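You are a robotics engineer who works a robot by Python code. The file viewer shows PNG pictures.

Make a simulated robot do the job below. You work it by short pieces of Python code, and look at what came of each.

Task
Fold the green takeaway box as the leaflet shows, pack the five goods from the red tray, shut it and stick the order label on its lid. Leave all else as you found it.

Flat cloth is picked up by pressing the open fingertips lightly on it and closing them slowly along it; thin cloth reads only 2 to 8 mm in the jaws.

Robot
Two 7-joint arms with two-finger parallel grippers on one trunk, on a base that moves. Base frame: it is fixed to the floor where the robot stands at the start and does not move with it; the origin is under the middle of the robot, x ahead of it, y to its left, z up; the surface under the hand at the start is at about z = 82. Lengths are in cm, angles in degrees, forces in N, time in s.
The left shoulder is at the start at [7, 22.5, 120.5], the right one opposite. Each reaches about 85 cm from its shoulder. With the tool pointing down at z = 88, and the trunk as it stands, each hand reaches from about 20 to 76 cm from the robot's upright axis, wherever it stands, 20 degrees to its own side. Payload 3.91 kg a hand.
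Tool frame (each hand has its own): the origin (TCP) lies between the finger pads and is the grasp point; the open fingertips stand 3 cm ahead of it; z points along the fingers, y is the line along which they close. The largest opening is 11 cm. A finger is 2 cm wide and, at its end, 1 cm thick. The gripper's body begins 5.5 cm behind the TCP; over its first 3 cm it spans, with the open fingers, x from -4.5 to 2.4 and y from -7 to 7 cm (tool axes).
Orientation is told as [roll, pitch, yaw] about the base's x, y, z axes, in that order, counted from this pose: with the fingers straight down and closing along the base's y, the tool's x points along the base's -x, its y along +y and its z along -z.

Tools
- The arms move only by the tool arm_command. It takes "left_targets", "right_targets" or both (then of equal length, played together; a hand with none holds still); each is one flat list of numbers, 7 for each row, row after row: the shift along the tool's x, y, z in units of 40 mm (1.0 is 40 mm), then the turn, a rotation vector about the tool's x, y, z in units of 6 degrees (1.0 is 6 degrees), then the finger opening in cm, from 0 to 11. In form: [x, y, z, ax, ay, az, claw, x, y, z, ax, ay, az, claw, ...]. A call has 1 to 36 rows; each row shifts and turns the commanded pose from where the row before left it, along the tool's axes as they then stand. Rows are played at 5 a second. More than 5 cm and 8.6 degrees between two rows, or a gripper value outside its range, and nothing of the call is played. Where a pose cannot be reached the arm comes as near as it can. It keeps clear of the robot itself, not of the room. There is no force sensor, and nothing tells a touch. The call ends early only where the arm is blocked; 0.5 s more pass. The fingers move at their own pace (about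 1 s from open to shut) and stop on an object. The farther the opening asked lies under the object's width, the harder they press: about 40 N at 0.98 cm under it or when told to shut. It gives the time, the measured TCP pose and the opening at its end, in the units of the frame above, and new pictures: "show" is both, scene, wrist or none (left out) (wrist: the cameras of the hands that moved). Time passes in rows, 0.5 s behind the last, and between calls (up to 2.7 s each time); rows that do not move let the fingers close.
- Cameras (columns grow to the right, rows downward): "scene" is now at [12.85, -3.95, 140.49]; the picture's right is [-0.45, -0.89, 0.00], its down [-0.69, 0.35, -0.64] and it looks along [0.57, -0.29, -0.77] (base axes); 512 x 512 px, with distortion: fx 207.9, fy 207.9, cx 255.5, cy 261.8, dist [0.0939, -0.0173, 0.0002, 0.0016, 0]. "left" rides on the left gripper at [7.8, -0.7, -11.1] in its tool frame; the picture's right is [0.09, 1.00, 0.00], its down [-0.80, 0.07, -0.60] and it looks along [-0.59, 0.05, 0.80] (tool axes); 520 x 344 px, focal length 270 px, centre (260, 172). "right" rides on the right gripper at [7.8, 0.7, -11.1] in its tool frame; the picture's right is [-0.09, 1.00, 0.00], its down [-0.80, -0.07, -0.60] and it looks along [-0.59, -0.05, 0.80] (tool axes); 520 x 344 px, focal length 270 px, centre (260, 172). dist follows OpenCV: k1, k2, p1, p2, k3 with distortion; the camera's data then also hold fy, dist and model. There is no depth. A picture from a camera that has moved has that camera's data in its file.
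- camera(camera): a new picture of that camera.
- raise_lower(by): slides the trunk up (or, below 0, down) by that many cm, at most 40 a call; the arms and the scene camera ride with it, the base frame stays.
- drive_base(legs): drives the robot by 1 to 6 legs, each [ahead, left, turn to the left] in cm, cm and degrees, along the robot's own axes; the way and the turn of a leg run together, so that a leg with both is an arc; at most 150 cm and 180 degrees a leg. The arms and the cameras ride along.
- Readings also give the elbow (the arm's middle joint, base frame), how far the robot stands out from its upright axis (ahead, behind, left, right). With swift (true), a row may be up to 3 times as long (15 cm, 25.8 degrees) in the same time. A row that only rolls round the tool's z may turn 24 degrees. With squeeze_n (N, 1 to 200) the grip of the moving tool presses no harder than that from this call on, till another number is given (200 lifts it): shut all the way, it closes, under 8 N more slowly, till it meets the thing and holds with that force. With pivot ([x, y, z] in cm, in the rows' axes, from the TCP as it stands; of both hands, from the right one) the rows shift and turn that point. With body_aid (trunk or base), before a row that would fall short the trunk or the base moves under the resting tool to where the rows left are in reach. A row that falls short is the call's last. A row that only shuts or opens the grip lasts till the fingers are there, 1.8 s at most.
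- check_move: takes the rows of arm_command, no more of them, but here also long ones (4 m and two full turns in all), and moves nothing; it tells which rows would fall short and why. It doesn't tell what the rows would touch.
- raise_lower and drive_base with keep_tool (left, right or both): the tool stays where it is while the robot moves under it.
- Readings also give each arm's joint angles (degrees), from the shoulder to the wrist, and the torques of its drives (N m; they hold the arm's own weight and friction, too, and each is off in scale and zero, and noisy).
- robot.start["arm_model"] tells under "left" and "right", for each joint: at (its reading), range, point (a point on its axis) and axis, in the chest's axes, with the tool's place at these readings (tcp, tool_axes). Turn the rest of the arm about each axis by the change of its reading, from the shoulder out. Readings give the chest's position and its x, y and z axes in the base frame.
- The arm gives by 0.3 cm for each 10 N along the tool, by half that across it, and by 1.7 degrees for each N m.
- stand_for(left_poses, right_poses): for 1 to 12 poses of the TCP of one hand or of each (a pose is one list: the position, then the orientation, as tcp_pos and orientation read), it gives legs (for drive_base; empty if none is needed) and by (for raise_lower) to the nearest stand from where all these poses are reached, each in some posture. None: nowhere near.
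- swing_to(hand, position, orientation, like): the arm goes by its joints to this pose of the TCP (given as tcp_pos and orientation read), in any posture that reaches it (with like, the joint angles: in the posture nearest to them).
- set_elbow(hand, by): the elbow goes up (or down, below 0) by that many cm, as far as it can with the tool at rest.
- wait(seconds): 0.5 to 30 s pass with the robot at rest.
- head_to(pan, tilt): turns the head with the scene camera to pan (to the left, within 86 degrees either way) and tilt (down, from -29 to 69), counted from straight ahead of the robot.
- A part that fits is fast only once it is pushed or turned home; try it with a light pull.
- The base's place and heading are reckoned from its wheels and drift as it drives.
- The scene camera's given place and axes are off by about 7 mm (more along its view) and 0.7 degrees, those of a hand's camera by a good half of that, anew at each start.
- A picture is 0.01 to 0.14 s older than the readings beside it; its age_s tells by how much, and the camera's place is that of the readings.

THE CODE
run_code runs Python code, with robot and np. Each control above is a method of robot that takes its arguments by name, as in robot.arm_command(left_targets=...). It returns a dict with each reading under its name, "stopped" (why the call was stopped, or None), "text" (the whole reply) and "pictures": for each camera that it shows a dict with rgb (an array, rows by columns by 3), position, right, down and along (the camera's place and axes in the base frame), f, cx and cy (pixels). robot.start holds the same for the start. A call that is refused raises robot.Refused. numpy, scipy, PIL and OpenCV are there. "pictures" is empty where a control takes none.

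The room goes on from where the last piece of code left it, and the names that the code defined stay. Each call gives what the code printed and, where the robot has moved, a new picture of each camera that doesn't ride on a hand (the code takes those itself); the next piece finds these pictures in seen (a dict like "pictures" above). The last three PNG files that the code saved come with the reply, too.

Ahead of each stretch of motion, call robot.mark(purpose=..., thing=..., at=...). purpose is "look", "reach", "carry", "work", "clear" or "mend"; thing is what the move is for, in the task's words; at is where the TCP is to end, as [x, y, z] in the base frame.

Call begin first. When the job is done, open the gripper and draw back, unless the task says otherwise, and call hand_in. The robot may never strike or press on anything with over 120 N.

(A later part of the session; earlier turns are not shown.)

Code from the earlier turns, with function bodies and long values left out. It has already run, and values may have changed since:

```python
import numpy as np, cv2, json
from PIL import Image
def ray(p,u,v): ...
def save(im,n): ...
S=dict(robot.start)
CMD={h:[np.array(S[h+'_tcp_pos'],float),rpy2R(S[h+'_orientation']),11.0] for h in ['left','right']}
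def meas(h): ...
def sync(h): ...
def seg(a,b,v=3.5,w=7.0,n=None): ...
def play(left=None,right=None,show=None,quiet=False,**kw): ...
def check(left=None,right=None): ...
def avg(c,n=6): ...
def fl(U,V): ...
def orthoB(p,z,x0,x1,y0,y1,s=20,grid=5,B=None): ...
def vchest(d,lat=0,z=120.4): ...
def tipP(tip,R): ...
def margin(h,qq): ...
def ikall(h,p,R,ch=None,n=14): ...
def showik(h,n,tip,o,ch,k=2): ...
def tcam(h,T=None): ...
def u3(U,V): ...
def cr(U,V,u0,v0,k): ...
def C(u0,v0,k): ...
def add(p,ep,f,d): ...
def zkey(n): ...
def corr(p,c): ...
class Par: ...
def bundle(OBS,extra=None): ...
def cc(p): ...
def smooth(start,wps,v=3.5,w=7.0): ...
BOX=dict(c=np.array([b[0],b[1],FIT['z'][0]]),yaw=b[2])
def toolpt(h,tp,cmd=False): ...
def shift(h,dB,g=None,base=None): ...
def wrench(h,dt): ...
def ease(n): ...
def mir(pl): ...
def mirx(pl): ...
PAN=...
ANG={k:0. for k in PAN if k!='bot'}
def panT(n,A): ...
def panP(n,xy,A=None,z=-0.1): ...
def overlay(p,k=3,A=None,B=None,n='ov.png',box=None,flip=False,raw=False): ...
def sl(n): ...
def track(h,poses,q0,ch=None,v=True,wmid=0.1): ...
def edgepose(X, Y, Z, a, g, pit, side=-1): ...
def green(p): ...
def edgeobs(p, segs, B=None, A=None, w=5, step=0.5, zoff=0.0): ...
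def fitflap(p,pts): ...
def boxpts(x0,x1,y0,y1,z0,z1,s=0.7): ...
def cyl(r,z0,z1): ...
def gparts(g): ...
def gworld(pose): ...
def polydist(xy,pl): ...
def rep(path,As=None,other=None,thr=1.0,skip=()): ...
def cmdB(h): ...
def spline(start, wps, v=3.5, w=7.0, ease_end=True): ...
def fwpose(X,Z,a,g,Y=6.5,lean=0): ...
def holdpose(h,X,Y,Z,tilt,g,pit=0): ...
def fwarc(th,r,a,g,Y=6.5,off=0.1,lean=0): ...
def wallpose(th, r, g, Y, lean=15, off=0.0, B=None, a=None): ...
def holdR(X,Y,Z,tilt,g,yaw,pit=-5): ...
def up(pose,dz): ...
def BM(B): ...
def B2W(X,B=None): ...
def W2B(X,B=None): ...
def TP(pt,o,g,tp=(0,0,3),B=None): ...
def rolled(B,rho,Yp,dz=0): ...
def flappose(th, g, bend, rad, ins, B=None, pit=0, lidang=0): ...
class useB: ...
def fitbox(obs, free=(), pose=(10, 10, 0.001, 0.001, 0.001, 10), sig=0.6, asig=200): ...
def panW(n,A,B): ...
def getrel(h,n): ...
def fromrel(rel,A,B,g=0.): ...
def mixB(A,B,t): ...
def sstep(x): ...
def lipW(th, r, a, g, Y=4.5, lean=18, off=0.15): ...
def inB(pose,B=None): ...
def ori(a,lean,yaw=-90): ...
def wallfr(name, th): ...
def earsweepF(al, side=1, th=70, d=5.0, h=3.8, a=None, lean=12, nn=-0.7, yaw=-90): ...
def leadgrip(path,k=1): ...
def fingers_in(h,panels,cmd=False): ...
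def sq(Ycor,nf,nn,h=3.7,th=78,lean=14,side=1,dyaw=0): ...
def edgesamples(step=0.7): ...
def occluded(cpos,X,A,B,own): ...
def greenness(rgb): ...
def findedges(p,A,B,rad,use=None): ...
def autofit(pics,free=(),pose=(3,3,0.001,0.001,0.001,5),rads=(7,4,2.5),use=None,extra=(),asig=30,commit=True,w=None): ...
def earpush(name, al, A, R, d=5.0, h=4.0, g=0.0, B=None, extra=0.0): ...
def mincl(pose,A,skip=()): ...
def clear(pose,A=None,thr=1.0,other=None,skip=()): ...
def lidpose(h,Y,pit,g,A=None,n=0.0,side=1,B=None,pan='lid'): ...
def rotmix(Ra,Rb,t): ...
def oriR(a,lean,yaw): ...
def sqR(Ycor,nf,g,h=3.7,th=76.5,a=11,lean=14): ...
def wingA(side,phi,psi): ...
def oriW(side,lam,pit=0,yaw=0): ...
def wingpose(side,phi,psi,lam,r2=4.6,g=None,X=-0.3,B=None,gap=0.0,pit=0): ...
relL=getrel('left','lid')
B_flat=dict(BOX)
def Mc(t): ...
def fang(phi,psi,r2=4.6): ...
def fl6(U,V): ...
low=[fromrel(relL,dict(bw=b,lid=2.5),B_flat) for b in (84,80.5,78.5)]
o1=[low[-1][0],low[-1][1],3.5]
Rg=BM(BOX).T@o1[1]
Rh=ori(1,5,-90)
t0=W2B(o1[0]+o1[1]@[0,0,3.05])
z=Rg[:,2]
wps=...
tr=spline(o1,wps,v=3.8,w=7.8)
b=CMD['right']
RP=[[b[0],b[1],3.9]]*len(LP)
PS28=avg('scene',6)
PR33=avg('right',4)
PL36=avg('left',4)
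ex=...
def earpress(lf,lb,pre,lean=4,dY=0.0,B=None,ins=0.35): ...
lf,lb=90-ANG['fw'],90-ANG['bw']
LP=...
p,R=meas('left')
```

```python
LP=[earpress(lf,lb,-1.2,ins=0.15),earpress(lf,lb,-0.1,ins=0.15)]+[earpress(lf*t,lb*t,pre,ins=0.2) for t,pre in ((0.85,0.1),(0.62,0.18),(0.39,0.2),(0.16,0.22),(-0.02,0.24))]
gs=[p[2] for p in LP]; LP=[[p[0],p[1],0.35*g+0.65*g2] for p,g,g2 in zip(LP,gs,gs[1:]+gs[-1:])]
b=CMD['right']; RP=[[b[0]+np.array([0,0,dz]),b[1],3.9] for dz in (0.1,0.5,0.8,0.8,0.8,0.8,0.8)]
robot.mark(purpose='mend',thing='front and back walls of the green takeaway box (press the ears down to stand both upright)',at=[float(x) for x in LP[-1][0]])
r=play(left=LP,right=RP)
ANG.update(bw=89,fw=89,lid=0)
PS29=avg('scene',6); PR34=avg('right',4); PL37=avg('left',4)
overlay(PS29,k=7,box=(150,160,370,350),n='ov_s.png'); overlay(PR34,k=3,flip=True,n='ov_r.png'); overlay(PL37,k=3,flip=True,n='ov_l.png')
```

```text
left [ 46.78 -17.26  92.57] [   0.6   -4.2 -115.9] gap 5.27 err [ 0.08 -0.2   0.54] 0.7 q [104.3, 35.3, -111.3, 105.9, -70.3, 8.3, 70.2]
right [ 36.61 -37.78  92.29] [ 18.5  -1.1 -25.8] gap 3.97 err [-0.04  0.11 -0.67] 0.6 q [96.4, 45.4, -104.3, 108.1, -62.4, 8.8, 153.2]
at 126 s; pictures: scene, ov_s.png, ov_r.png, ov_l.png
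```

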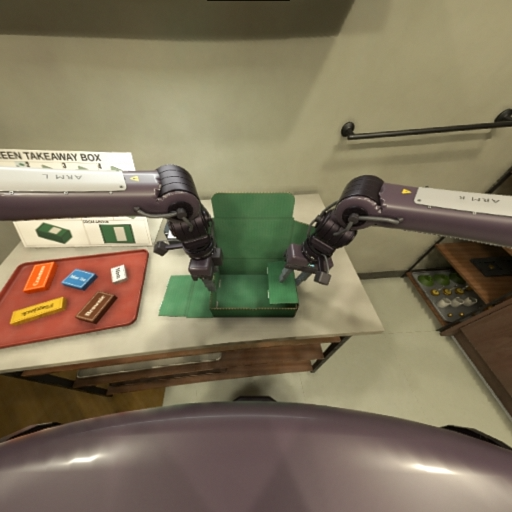

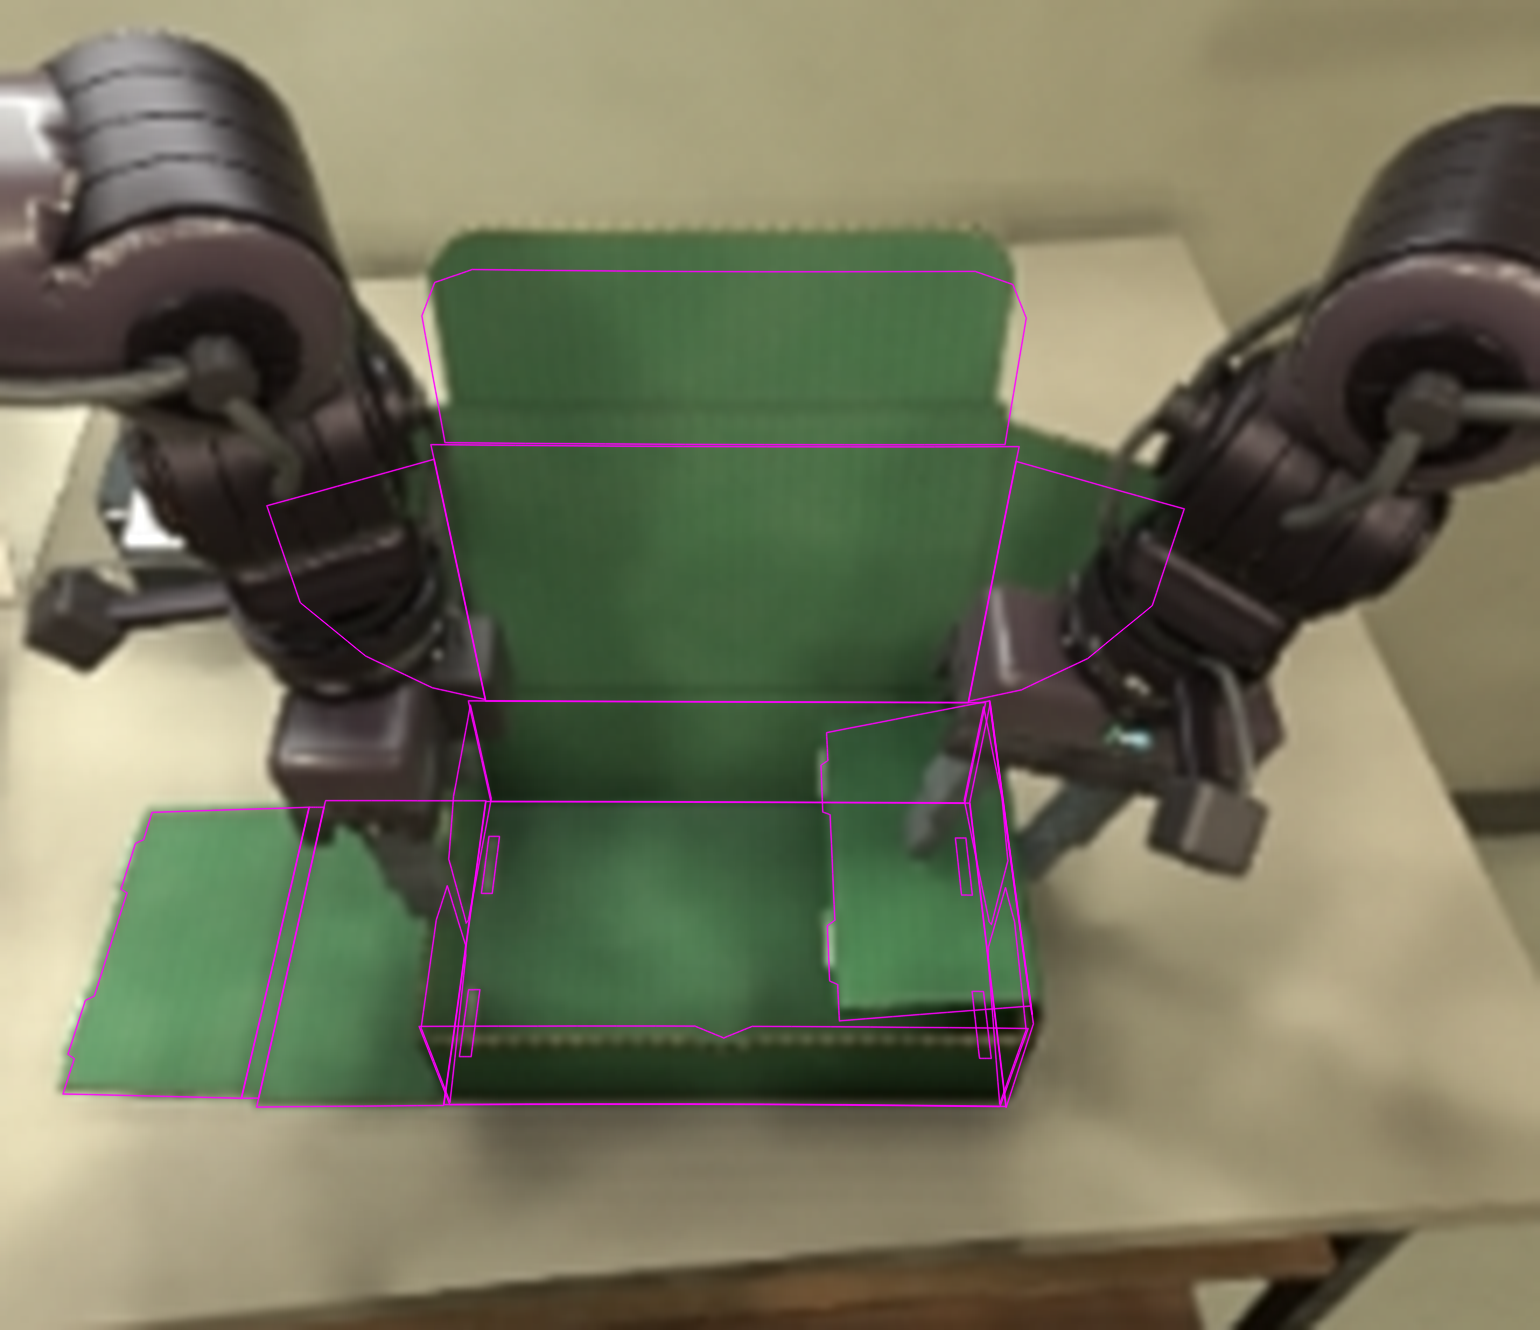

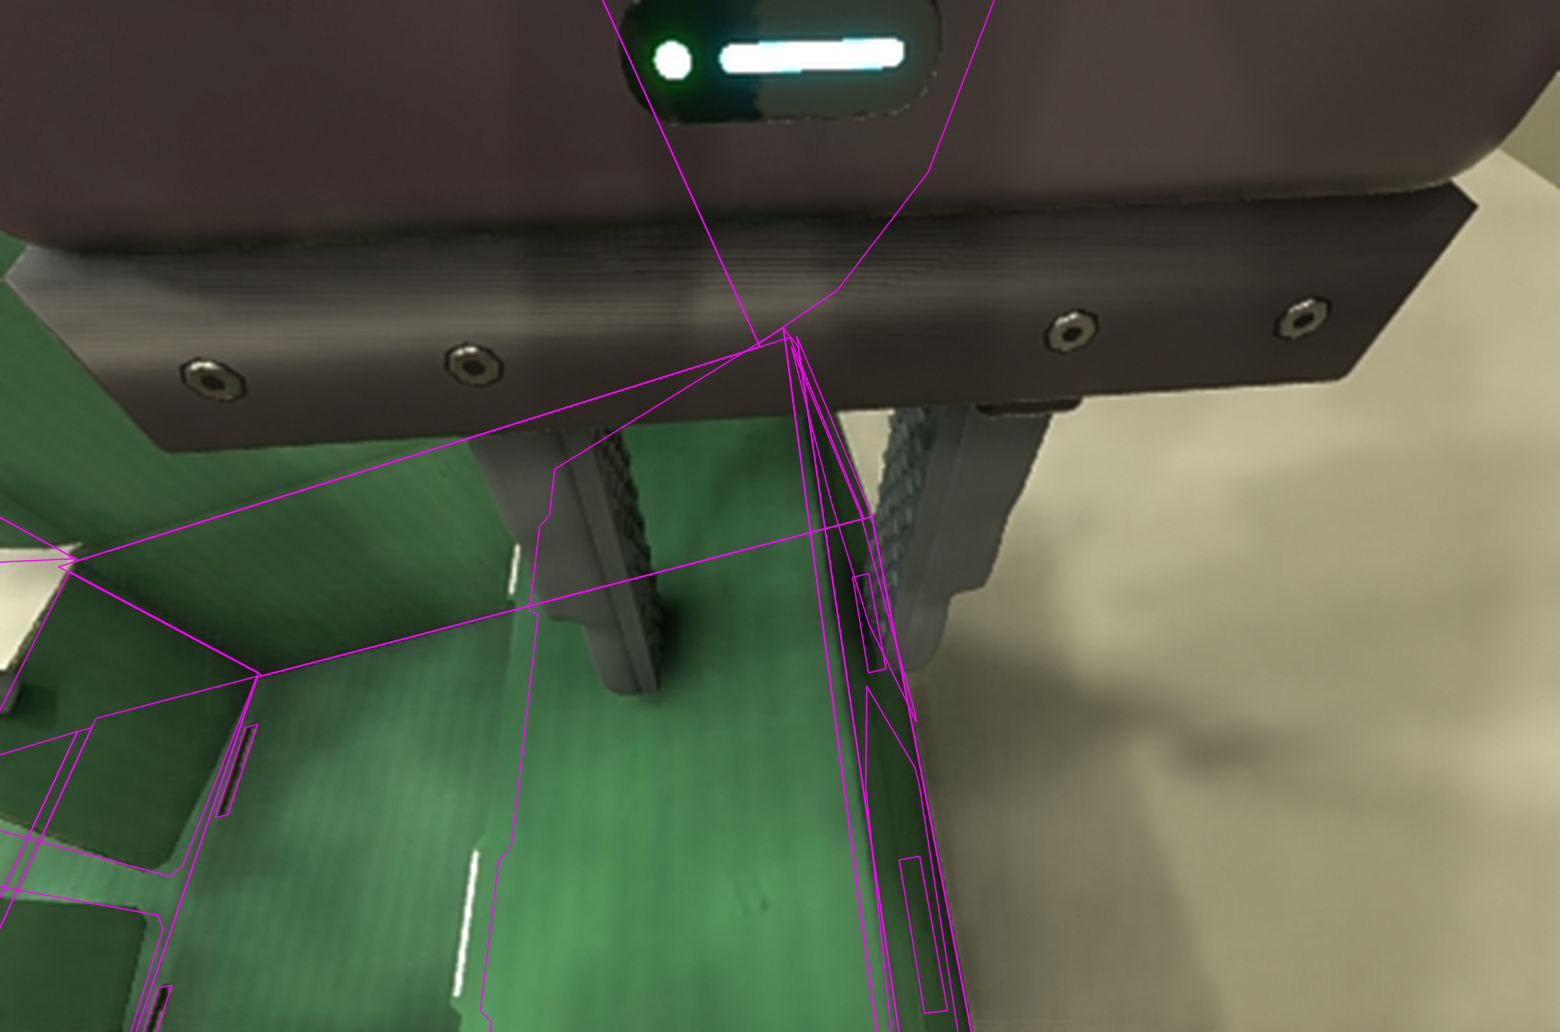

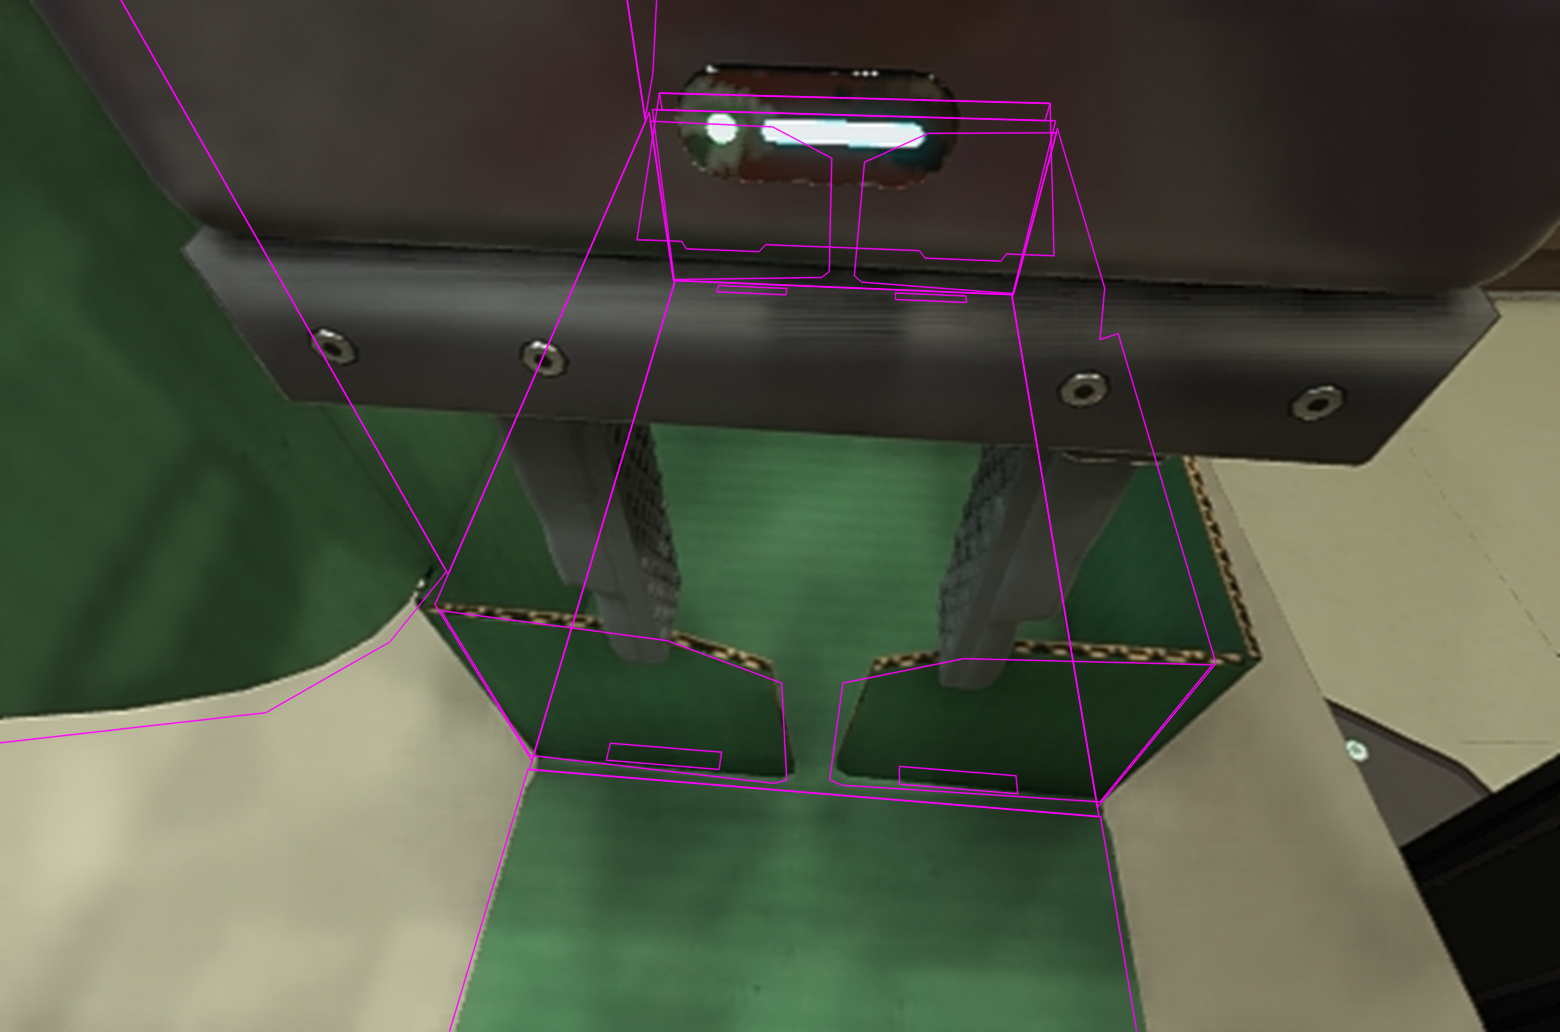

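```python
sync('right'); CMD['right'][2]=3.9
ANG.update(fw=85,bw=86,lid=-1,sR=30,iR=68)
ex=[(PL37,'eBL',(13.48,18.65),fl(771,666)),(PL37,'eBL',(8.1,18.55),fl(793,773)),(PL37,'eFL',(-13.48,18.65),fl(874,665)),(PL37,'eFL',(-8.1,18.55),fl(839,770)),(PL37,'fw',(-15.24,11.5),fl(1256,658)),(PL37,'bw',(15.4,11.55),fl(417,598)),
(PL37,'bot',(7.7,11.8),fl(535,768)),(PL37,'bot',(-7.7,11.8),fl(1103,812)),
(PR34,'iR',(-2.7,-27.9),fl(477,852)),(PR34,'iR',(-5.4,-27.9),fl(456,996)),(PR34,'iR',(2.7,-27.9),fl(511,598)),(PR34,'bot',(5.61,11.15),fl(252,728)),(PR34,'bot',(2.46,11.15),fl(223,815)),
(PS29,'iR',(-7.06,-27.7),C(150,160,7)(838,1007)),(PS29,'iR',(-7.35,-20.25),C(150,160,7)(1035,1003)),(PS29,'iR',(-5.4,-27.9),C(150,160,7)(829,967))]
autofit([PS29,PL37],free=['bw','lid','fw','eFL','eBL','oR','sR','iR'],asig=10,pose=(1,1,0.02,0.05,0.05,2),use=[n for n in PAN if n not in('oR','sR','iR','eFL','eBL')],rads=(6,4,3),extra=ex)
overlay(PL37,k=3,flip=True,n='ov_l.png'); overlay(PR34,k=3,flip=True,n='ov_r.png')
fingers_in('right',['iR','oR']); fingers_in('left',['eFL','eBL'])
```

```text
shift [-0.   -0.06  0.02  0.12  0.02  0.32] sd [0.03 0.03 0.04 0.13 0.06 0.11] {'bw': (85.9, 0.4), 'lid': (-1.9, 0.6), 'fw': (83.8, 0.3), 'eFL': (88.7, 0.3), 'eBL': (88.3, 0.4), 'oR': (88.3, 0.7), 'sR': (30.6, 7.4), 'iR': (70.3, 7.2)} med res 0.55 {'s:dR': 7, 's:bot': 9, 's:fw': 13, 's:eFR': 4, 's:oL': 11, 's:sL': 1, 's:lid': 4, 's:iL': 38, 's:tuck': 43, 'l:dL': 10, 'l:bot': 2, 'l:fw': 13, 'l:bw': 11, 'l:oL': 14}
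iR f+ [array([  1.04, -23.71,  -0.08]), array([ -0.96, -23.72,  -0.04])]
iR f- [array([  1.06, -20.19,   1.76]), array([ -0.94, -20.2 ,   1.79])]
oR f+ [array([  1.04, -19.58,   3.78]), array([ -0.96, -19.54,   3.78])]
oR f- [array([  1.06, -18.44,  -0.03]), array([ -0.94, -18.4 ,  -0.03])]
eFL f+ [array([-13.93,  22.8 ,   1.19]), array([-13.77,  22.84,  -0.81])]
eFL f- [array([-14.44,  17.56,   1.06]), array([-14.29,  17.59,  -0.94])]
eBL f+ [array([14.75, 16.8 ,  1.09]), array([14.6 , 16.84, -0.91])]
eBL f- [array([14.31, 22.05,  1.24]), array([14.16, 22.09, -0.75])]
at 126 s; pictures: ov_l.png, ov_r.png
```

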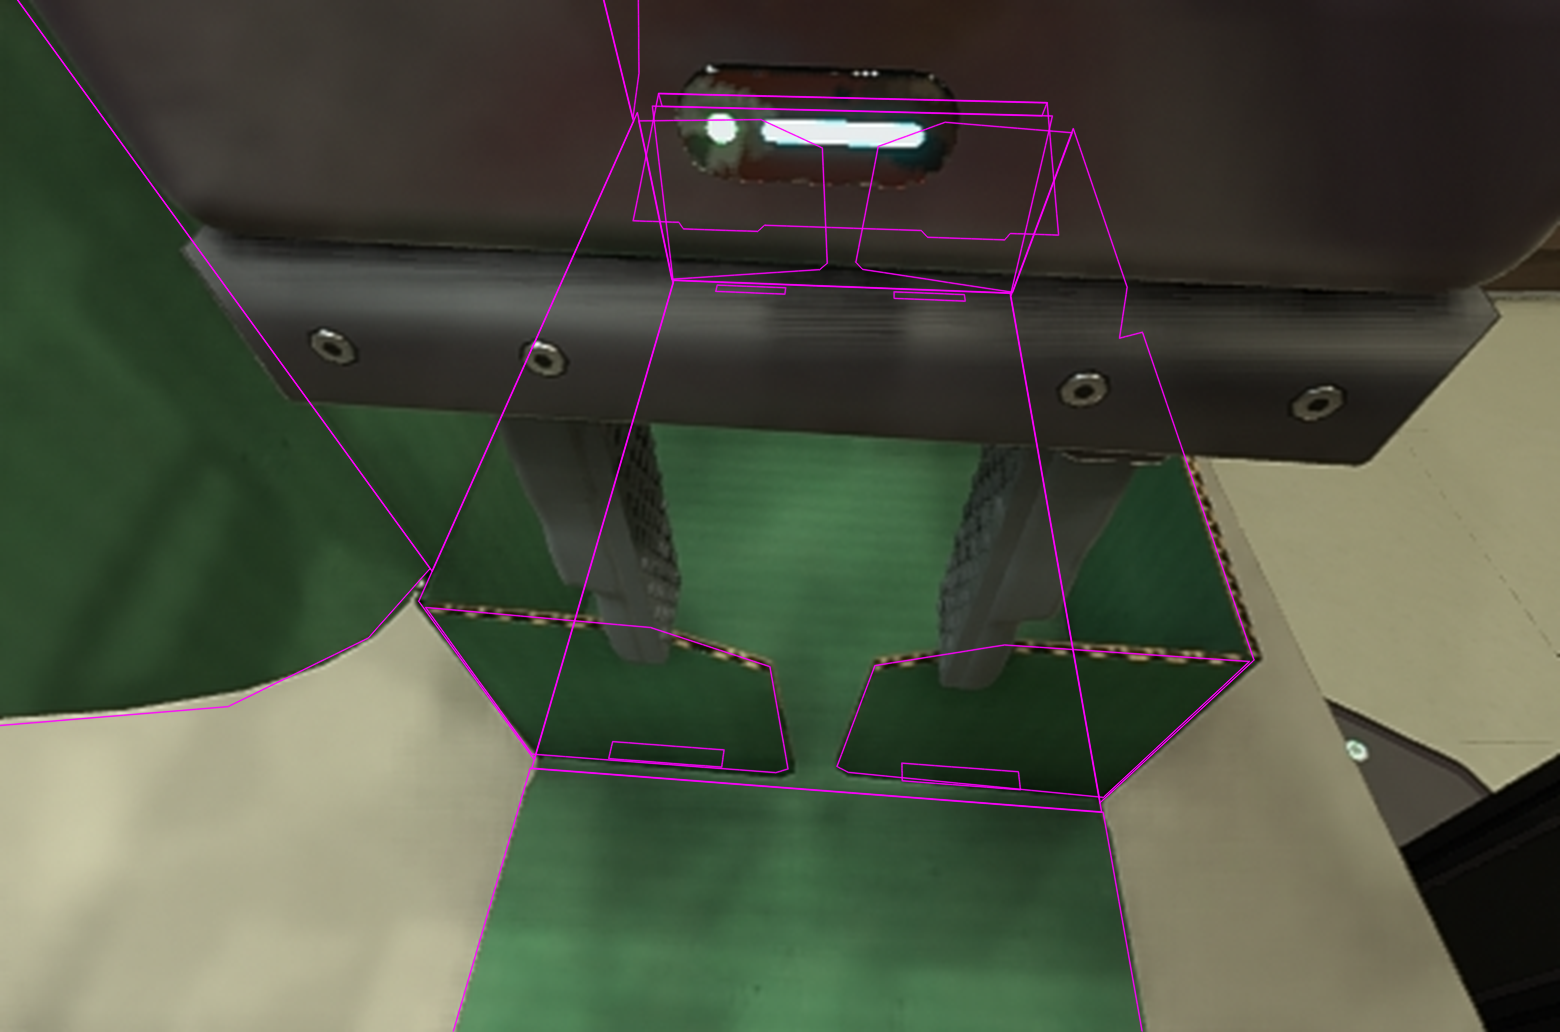

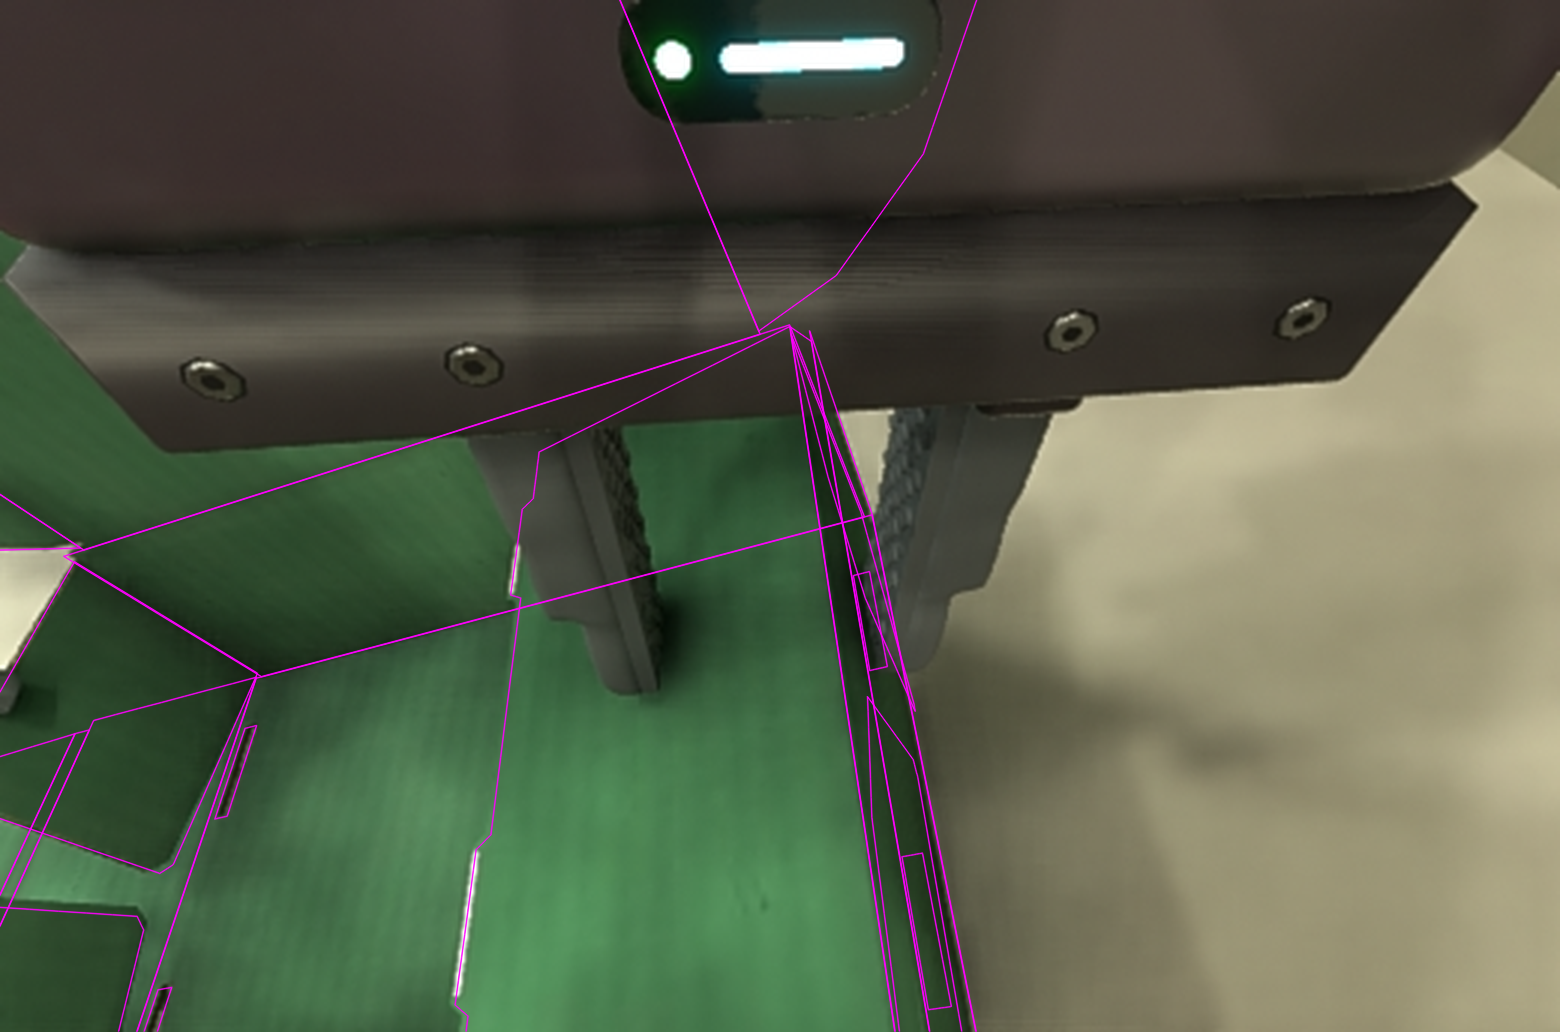

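```python
BOX.update(roll=0.,pitch=0.); BOX['c'][2]=82.25
def errB(h): p,R=meas(h); return np.round(BM(BOX).T@(p-CMD[h][0]),2)
b=CMD['left']; M=BM(BOX)
LP=[[b[0]+M@[0.06,0,0],b[1],4.45],[b[0]+M@[0.12,0,-0.04],b[1],4.4],[b[0]+M@[0.12,0,-0.1],b[1],4.4],[b[0]+M@[0.12,0,-0.1],b[1],4.4],[b[0]+M@[0.12,0,-0.1],b[1],4.4]]
b=CMD['right']
st=[wingpose(-1,90,psi,lam,r2=r2,gap=0.2)[0] for psi,lam,r2 in [(111,18.5,3.4),(122,18,3.6)]]
for p in [b]+st: print(W2B(p[0]+p[1]@[0,p[2]/2,3.05]),round(p[2],2))
RP=[b,b,b]+st
robot.mark(purpose='work',thing='right inner wall of the green takeaway box (roll down)',at=[float(x) for x in RP[-1][0]])
r=play(left=LP,right=RP); print(r['stopped'],errB('left'),errB('right'))
ANG.update(fw=88.3,bw=88.4,**wingA(-1,90,122))
PR35=avg('right',3); PL38=avg('left',3)
overlay(PR35,k=3,flip=True,n='ov_r.png'); overlay(PL38,k=3,flip=True,n='ov_l.png')
```

```text
[ 0.04 -8.31  7.77] 3.9
[-0.3  -8.    6.93] 4.32
[-0.3  -8.07  6.17] 4.24
left [ 46.92 -17.17  92.37] [   0.5   -4.2 -116. ] gap 4.38 err [ 0.11 -0.06  0.44] 0.6 q [104.0, 35.1, -111.4, 105.5, -70.1, 8.3, 70.0]
right [ 36.49 -37.49  90.56] [ 17.8   0.  -25.8] gap 4.26 err [ 0.1   0.07 -0.11] 0.2 q [94.5, 44.3, -105.0, 106.9, -61.9, 7.9, 152.9]
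None [ 0.12 -0.    0.44] [ 0.06  0.11 -0.11]
at 128 s; pictures: scene, ov_r.png, ov_l.png
```

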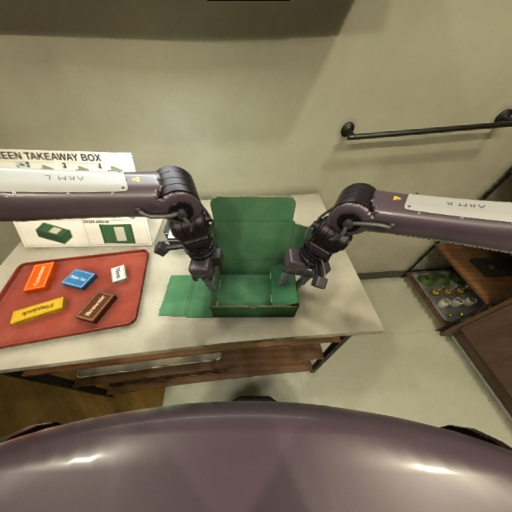

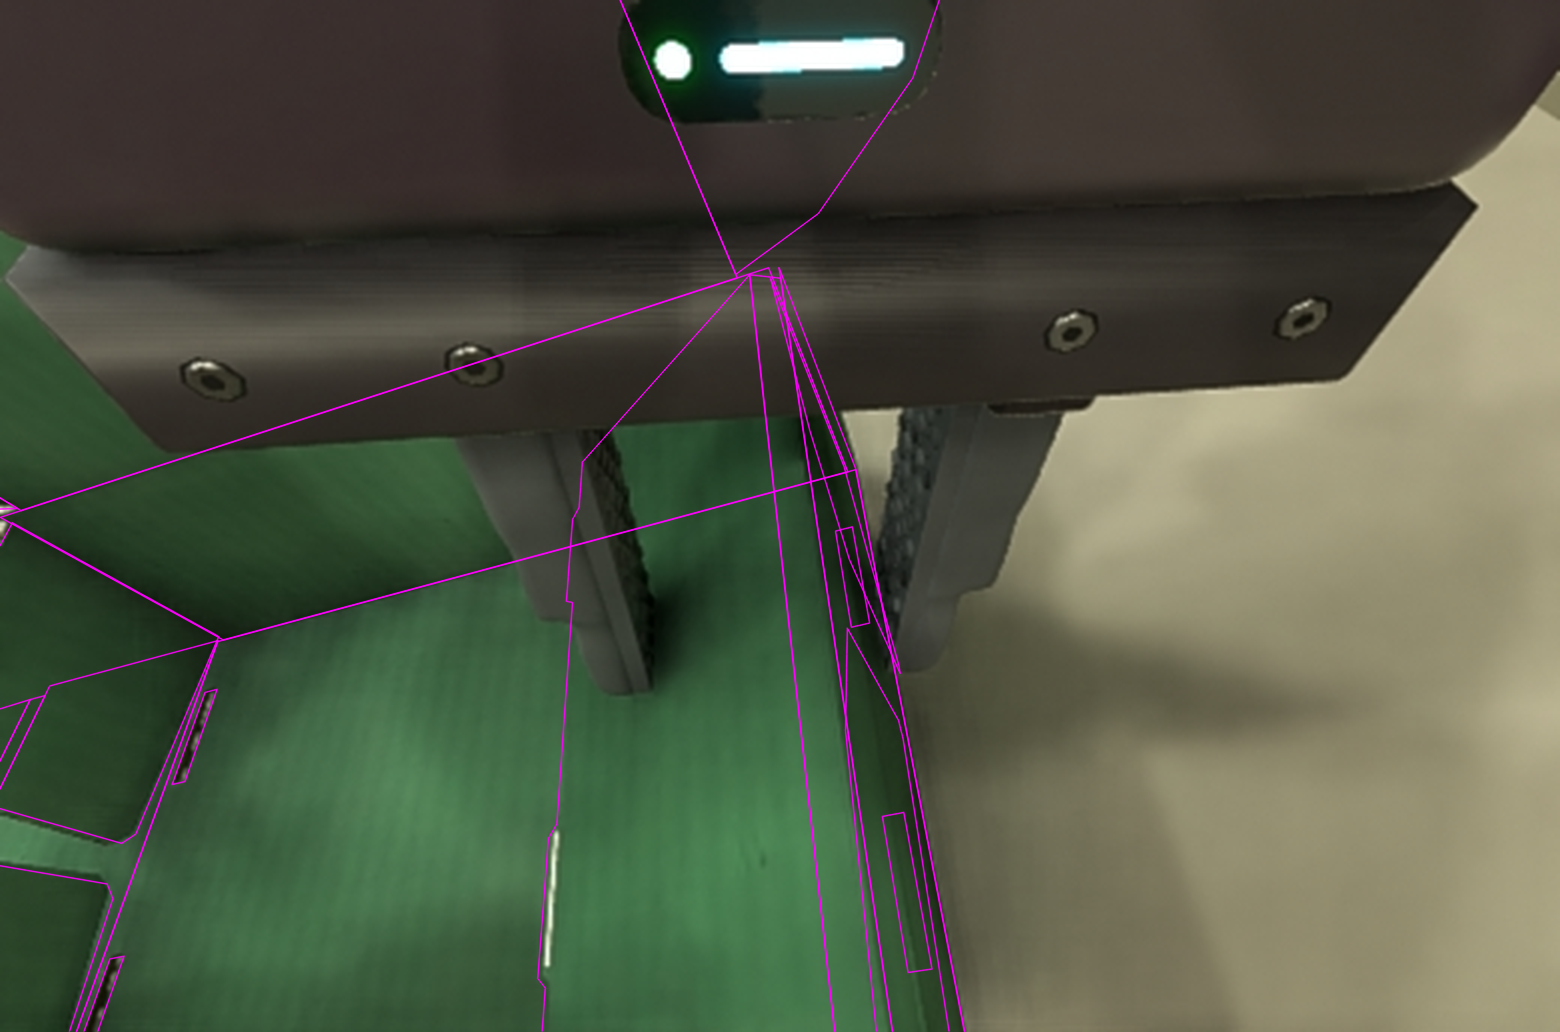

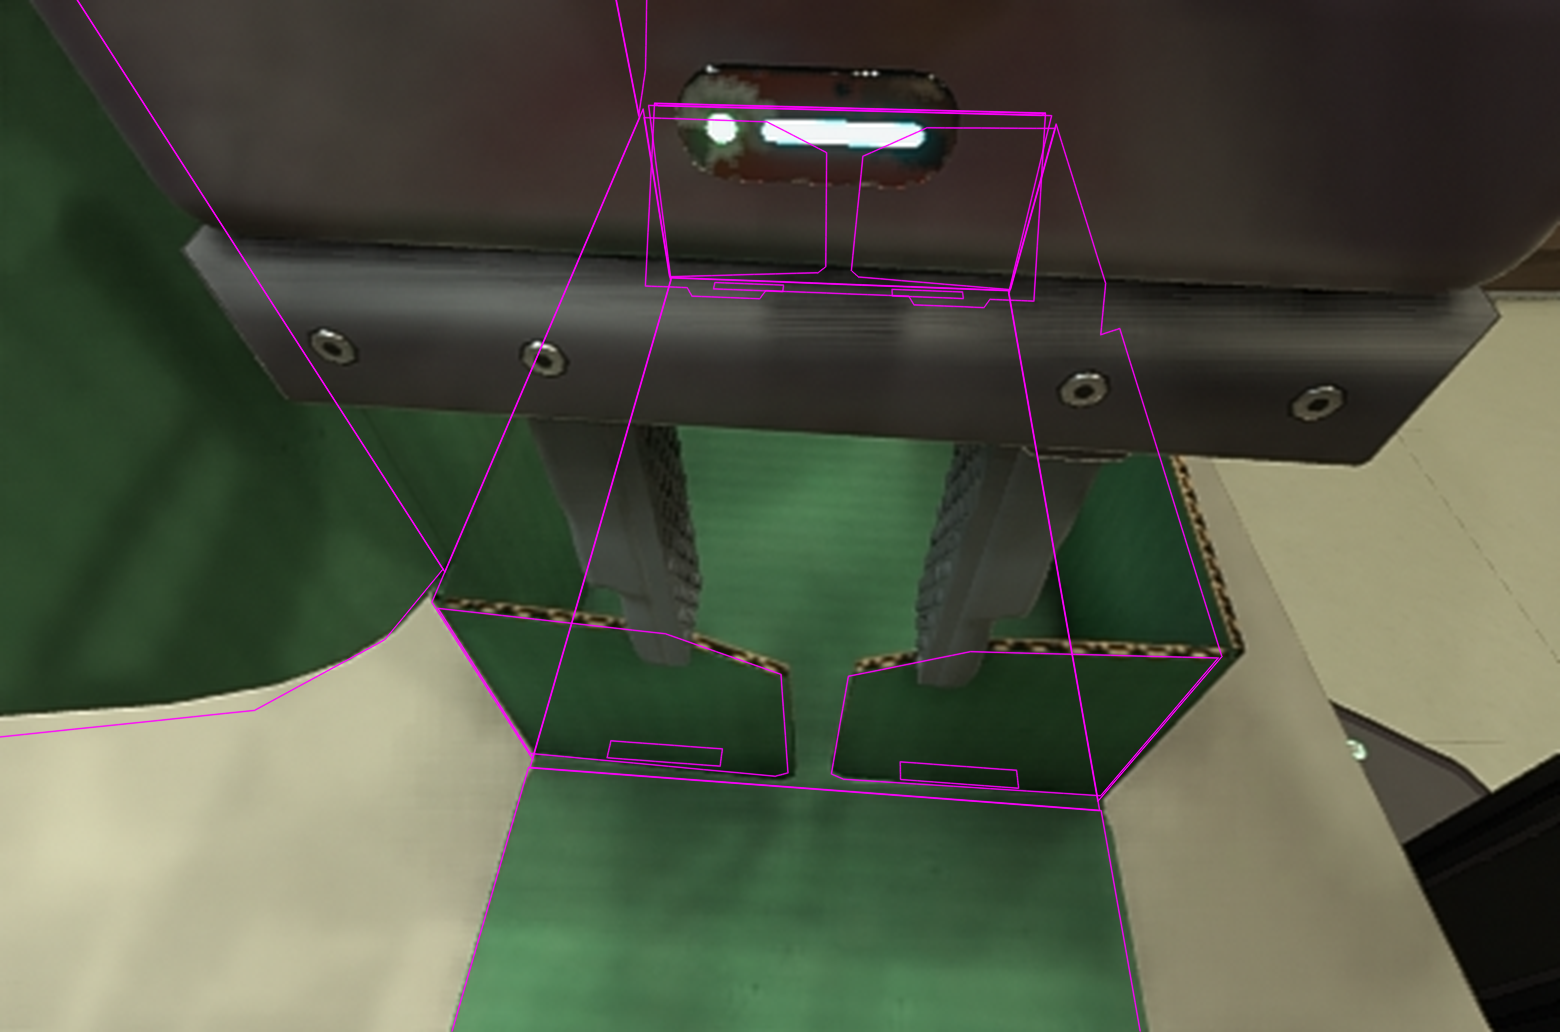

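```python
def zoom(p,U0,V0,U1,V1,k=6,gam=0.6,n='z.png',ov=False):
    if ov:
        overlay(p,k=k,flip=True,n='tmp.png'); im=np.array(Image.open('tmp.png'))[V0*k//3:V1*k//3,U0*k//3:U1*k//3].astype(float)
    else:
        im=p['rgb'][::-1,::-1][V0//3:V1//3,U0//3:U1//3]; im=np.array(Image.fromarray(np.ascontiguousarray(im)).resize((im.shape[1]*k,im.shape[0]*k),Image.LANCZOS)).astype(float)
    save((255*(im/255)**gam).astype(np.uint8),n)
PR35=avg('right',10)
zoom(PR35,480,390,1020,1032,k=6,n='z.png')
PS30=avg('scene',8)
overlay(PS30,k=14,box=(245,255,325,325),n='ov_s.png')
```

```text
at 128 s; pictures: z.png, ov_s.png
```

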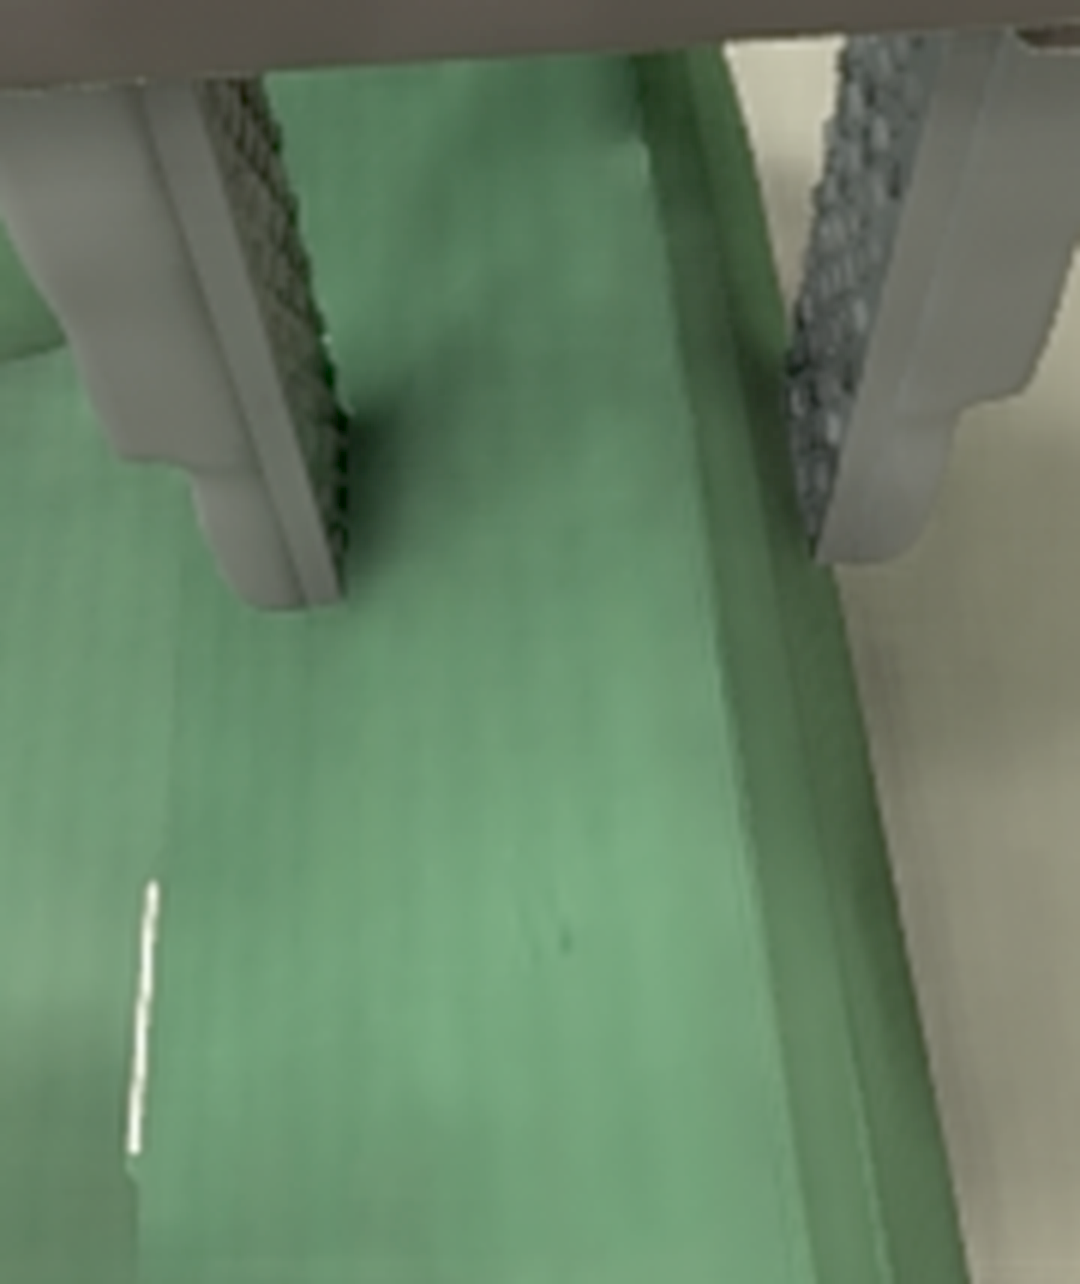

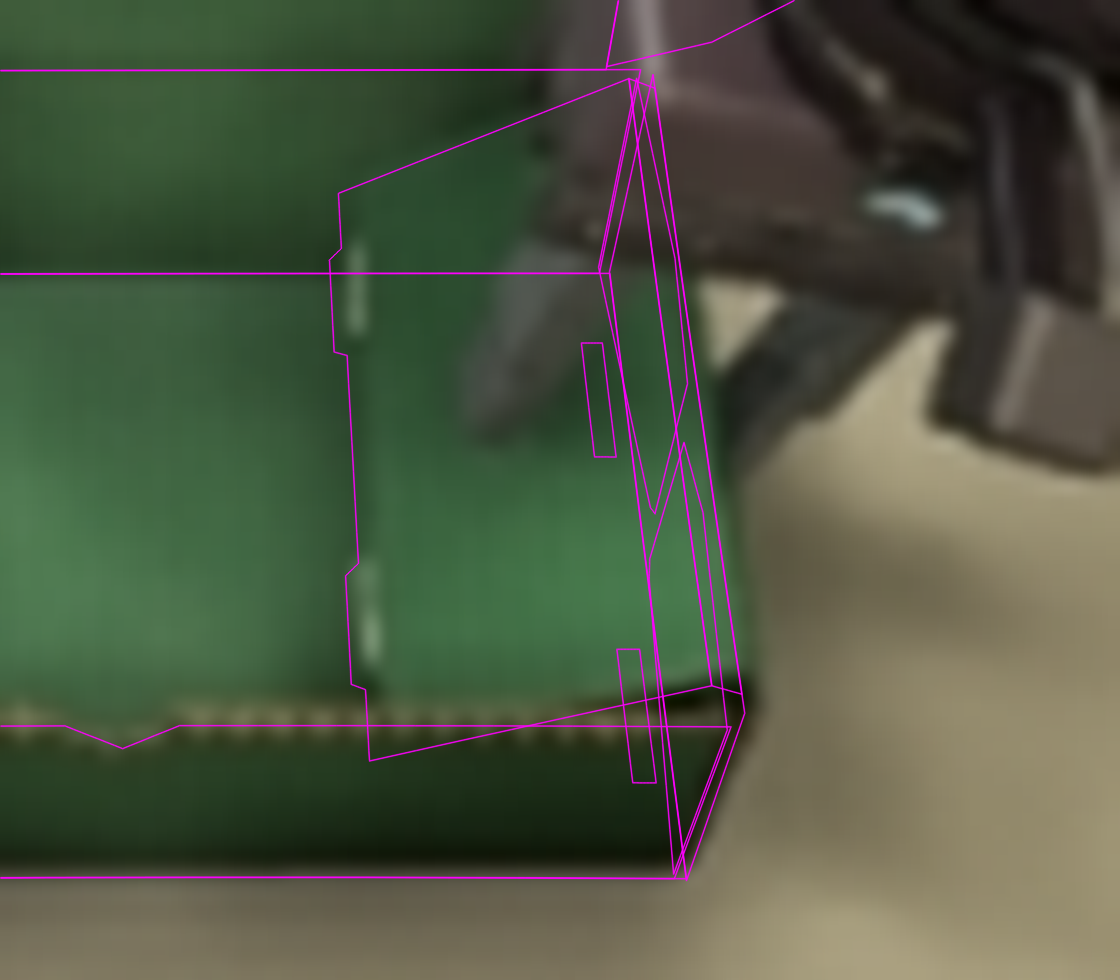

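```python
p=PR35; cp=cc(p); pp,RR=meas('right')
for UV in [(170,451),(760,417),(1340,378)]:
    d=RR.T@ray(cp,*fl(*UV)); o=RR.T@(np.array(cp['position'])-pp); t=(-5.5-o[2])/d[2]; print(o+t*d)
for pit in (0,15,25,32):
    T=TP([3.0,-11.45,1.6],oriW(-1,0,pit),0.95,(0,0,3.05))
    print(pit,[ (np.round(q).astype(int).tolist()) for q,e,a in track('right',seg(CMD['right'],T),S['right_joint angles'],v=False)][-1],clear(T,dict(ANG,**wingA(-1,90,180)),1.5,CMD['left']))
    check(right=seg(CMD['right'],T))
```

```text
[ 2.22  5.47 -5.5 ]
[ 2.26  0.1  -5.5 ]
[ 2.23 -5.64 -5.5 ]
0 [90, 28, -105, 90, -75, 0, 152] ['body/lid 0.5', 'wrist/lid 0.9', 'wrist/tuck 1.3', 'body/dR 0.5', 'wrist/dR 0.8', 'f+/eBR 0.7', 'f-/eBR -0.1', 'f+/oR 0.7', 'f-/oR 0.0', 'f+/sR 0.2', 'f-/sR 0.2', 'f+/iR 0.0', 'f-/iR 0.7']
every row is in reach
15 [85, 35, -99, 104, -73, -21, 157] ['f+/bot 1.3', 'f-/bot 1.3', 'f+/eBR 0.7', 'f-/eBR -0.1', 'f-/eFR 1.4', 'f+/oR 0.7', 'f-/oR 0.0', 'f+/sR 0.0', 'f-/sR 0.0', 'body/sR 1.5', 'f+/iR 0.0', 'f-/iR 0.7']
every row is in reach
25 [79, 38, -96, 111, -72, -36, 157] ['f+/bot 1.2', 'f-/bot 1.2', 'f+/eBR 0.7', 'f-/eBR -0.1', 'f+/eFR 0.9', 'f-/eFR 0.6', 'body/eFR 1.2', 'f+/oR 0.7', 'f-/oR 0.0', 'body/oR 0.7', 'f+/sR 0.0', 'f-/sR 0.0', 'body/sR 0.6', 'f+/iR 0.0', 'f-/iR 0.7', 'body/iR 0.7', 'f+/table 1.4', 'f-/table 1.4']
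every row is in reach
32 [72, 41, -92, 114, -69, -48, 155] ['f+/bot 1.1', 'f-/bot 1.1', 'f+/eBR 0.7', 'f-/eBR -0.1', 'f+/eFR 0.7', 'f-/eFR 0.1', 'body/eFR 0.4', 'f+/oR 0.7', 'f-/oR 0.0', 'body/oR 0.3', 'f+/sR 0.0', 'f-/sR 0.0', 'body/sR -0.0', 'f+/iR 0.0', 'f-/iR 0.7', 'body/iR 0.3', 'f+/table 1.3', 'f-/table 1.3']
every row is in reach
at 128 s; pictures: scene
```

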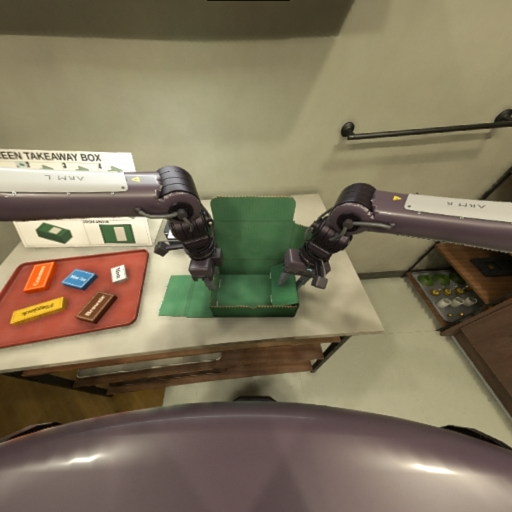

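```python
RP=[]
for psi,lam,r2,pit,X in [(134,16,3.9,6,0.2),(146,12,4.3,12,0.8),(157,8,4.6,18,1.4)]:
    p,h1=wingpose(-1,90,psi,lam,r2=r2,gap=0.12,X=X,pit=pit); RP.append(p)
    print(psi,W2B(p[0]+p[1]@[0,p[2]/2,3.05]),round(p[2],2),h1,clear(p,dict(ANG,**wingA(-1,90,psi)),1.5,CMD['left'],('iR','oR','sR','eBR','eFR')))
robot.mark(purpose='work',thing='right inner wall of the green takeaway box (roll down)',at=[float(x) for x in RP[-1][0]])
r=play(right=RP); print(r['stopped'],errB('left'),errB('right'))
ANG.update(fw=86.5,bw=89,oR=90,sR=40,iR=115)
PR36=avg('right',6); PS31=avg('scene',6)
overlay(PR36,k=3,flip=True,n='ov_r.png'); zoom(PR36,480,390,1020,1032,k=6,n='z.png'); overlay(PS31,k=14,box=(245,255,325,325),n='ov_s.png')
```

```text
134 [ 0.2  -8.23  5.32] 3.98 4.227458692396684 []
146 [ 0.8  -8.56  4.39] 3.58 3.5400941828247383 []
157 [ 1.4  -9.13  3.62] 2.96 3.0034977644256386 []
left [ 46.96 -17.25  92.36] [   0.6   -4.2 -116. ] gap 4.38 err [ 0.15 -0.14  0.43] 0.7 q [104.4, 34.9, -112.2, 105.4, -69.4, 8.6, 70.1]
right [ 37.13 -37.77  88.43] [  8.4 -18.  -28.5] gap 2.95 err [ 0.05  0.1  -0.11] 0.2 q [95.0, 40.6, -110.4, 115.2, -59.5, -18.8, 161.6]
None [ 0.19 -0.06  0.43] [ 0.    0.11 -0.11]
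at 129 s; pictures: scene, ov_r.png, z.png, ov_s.png
```

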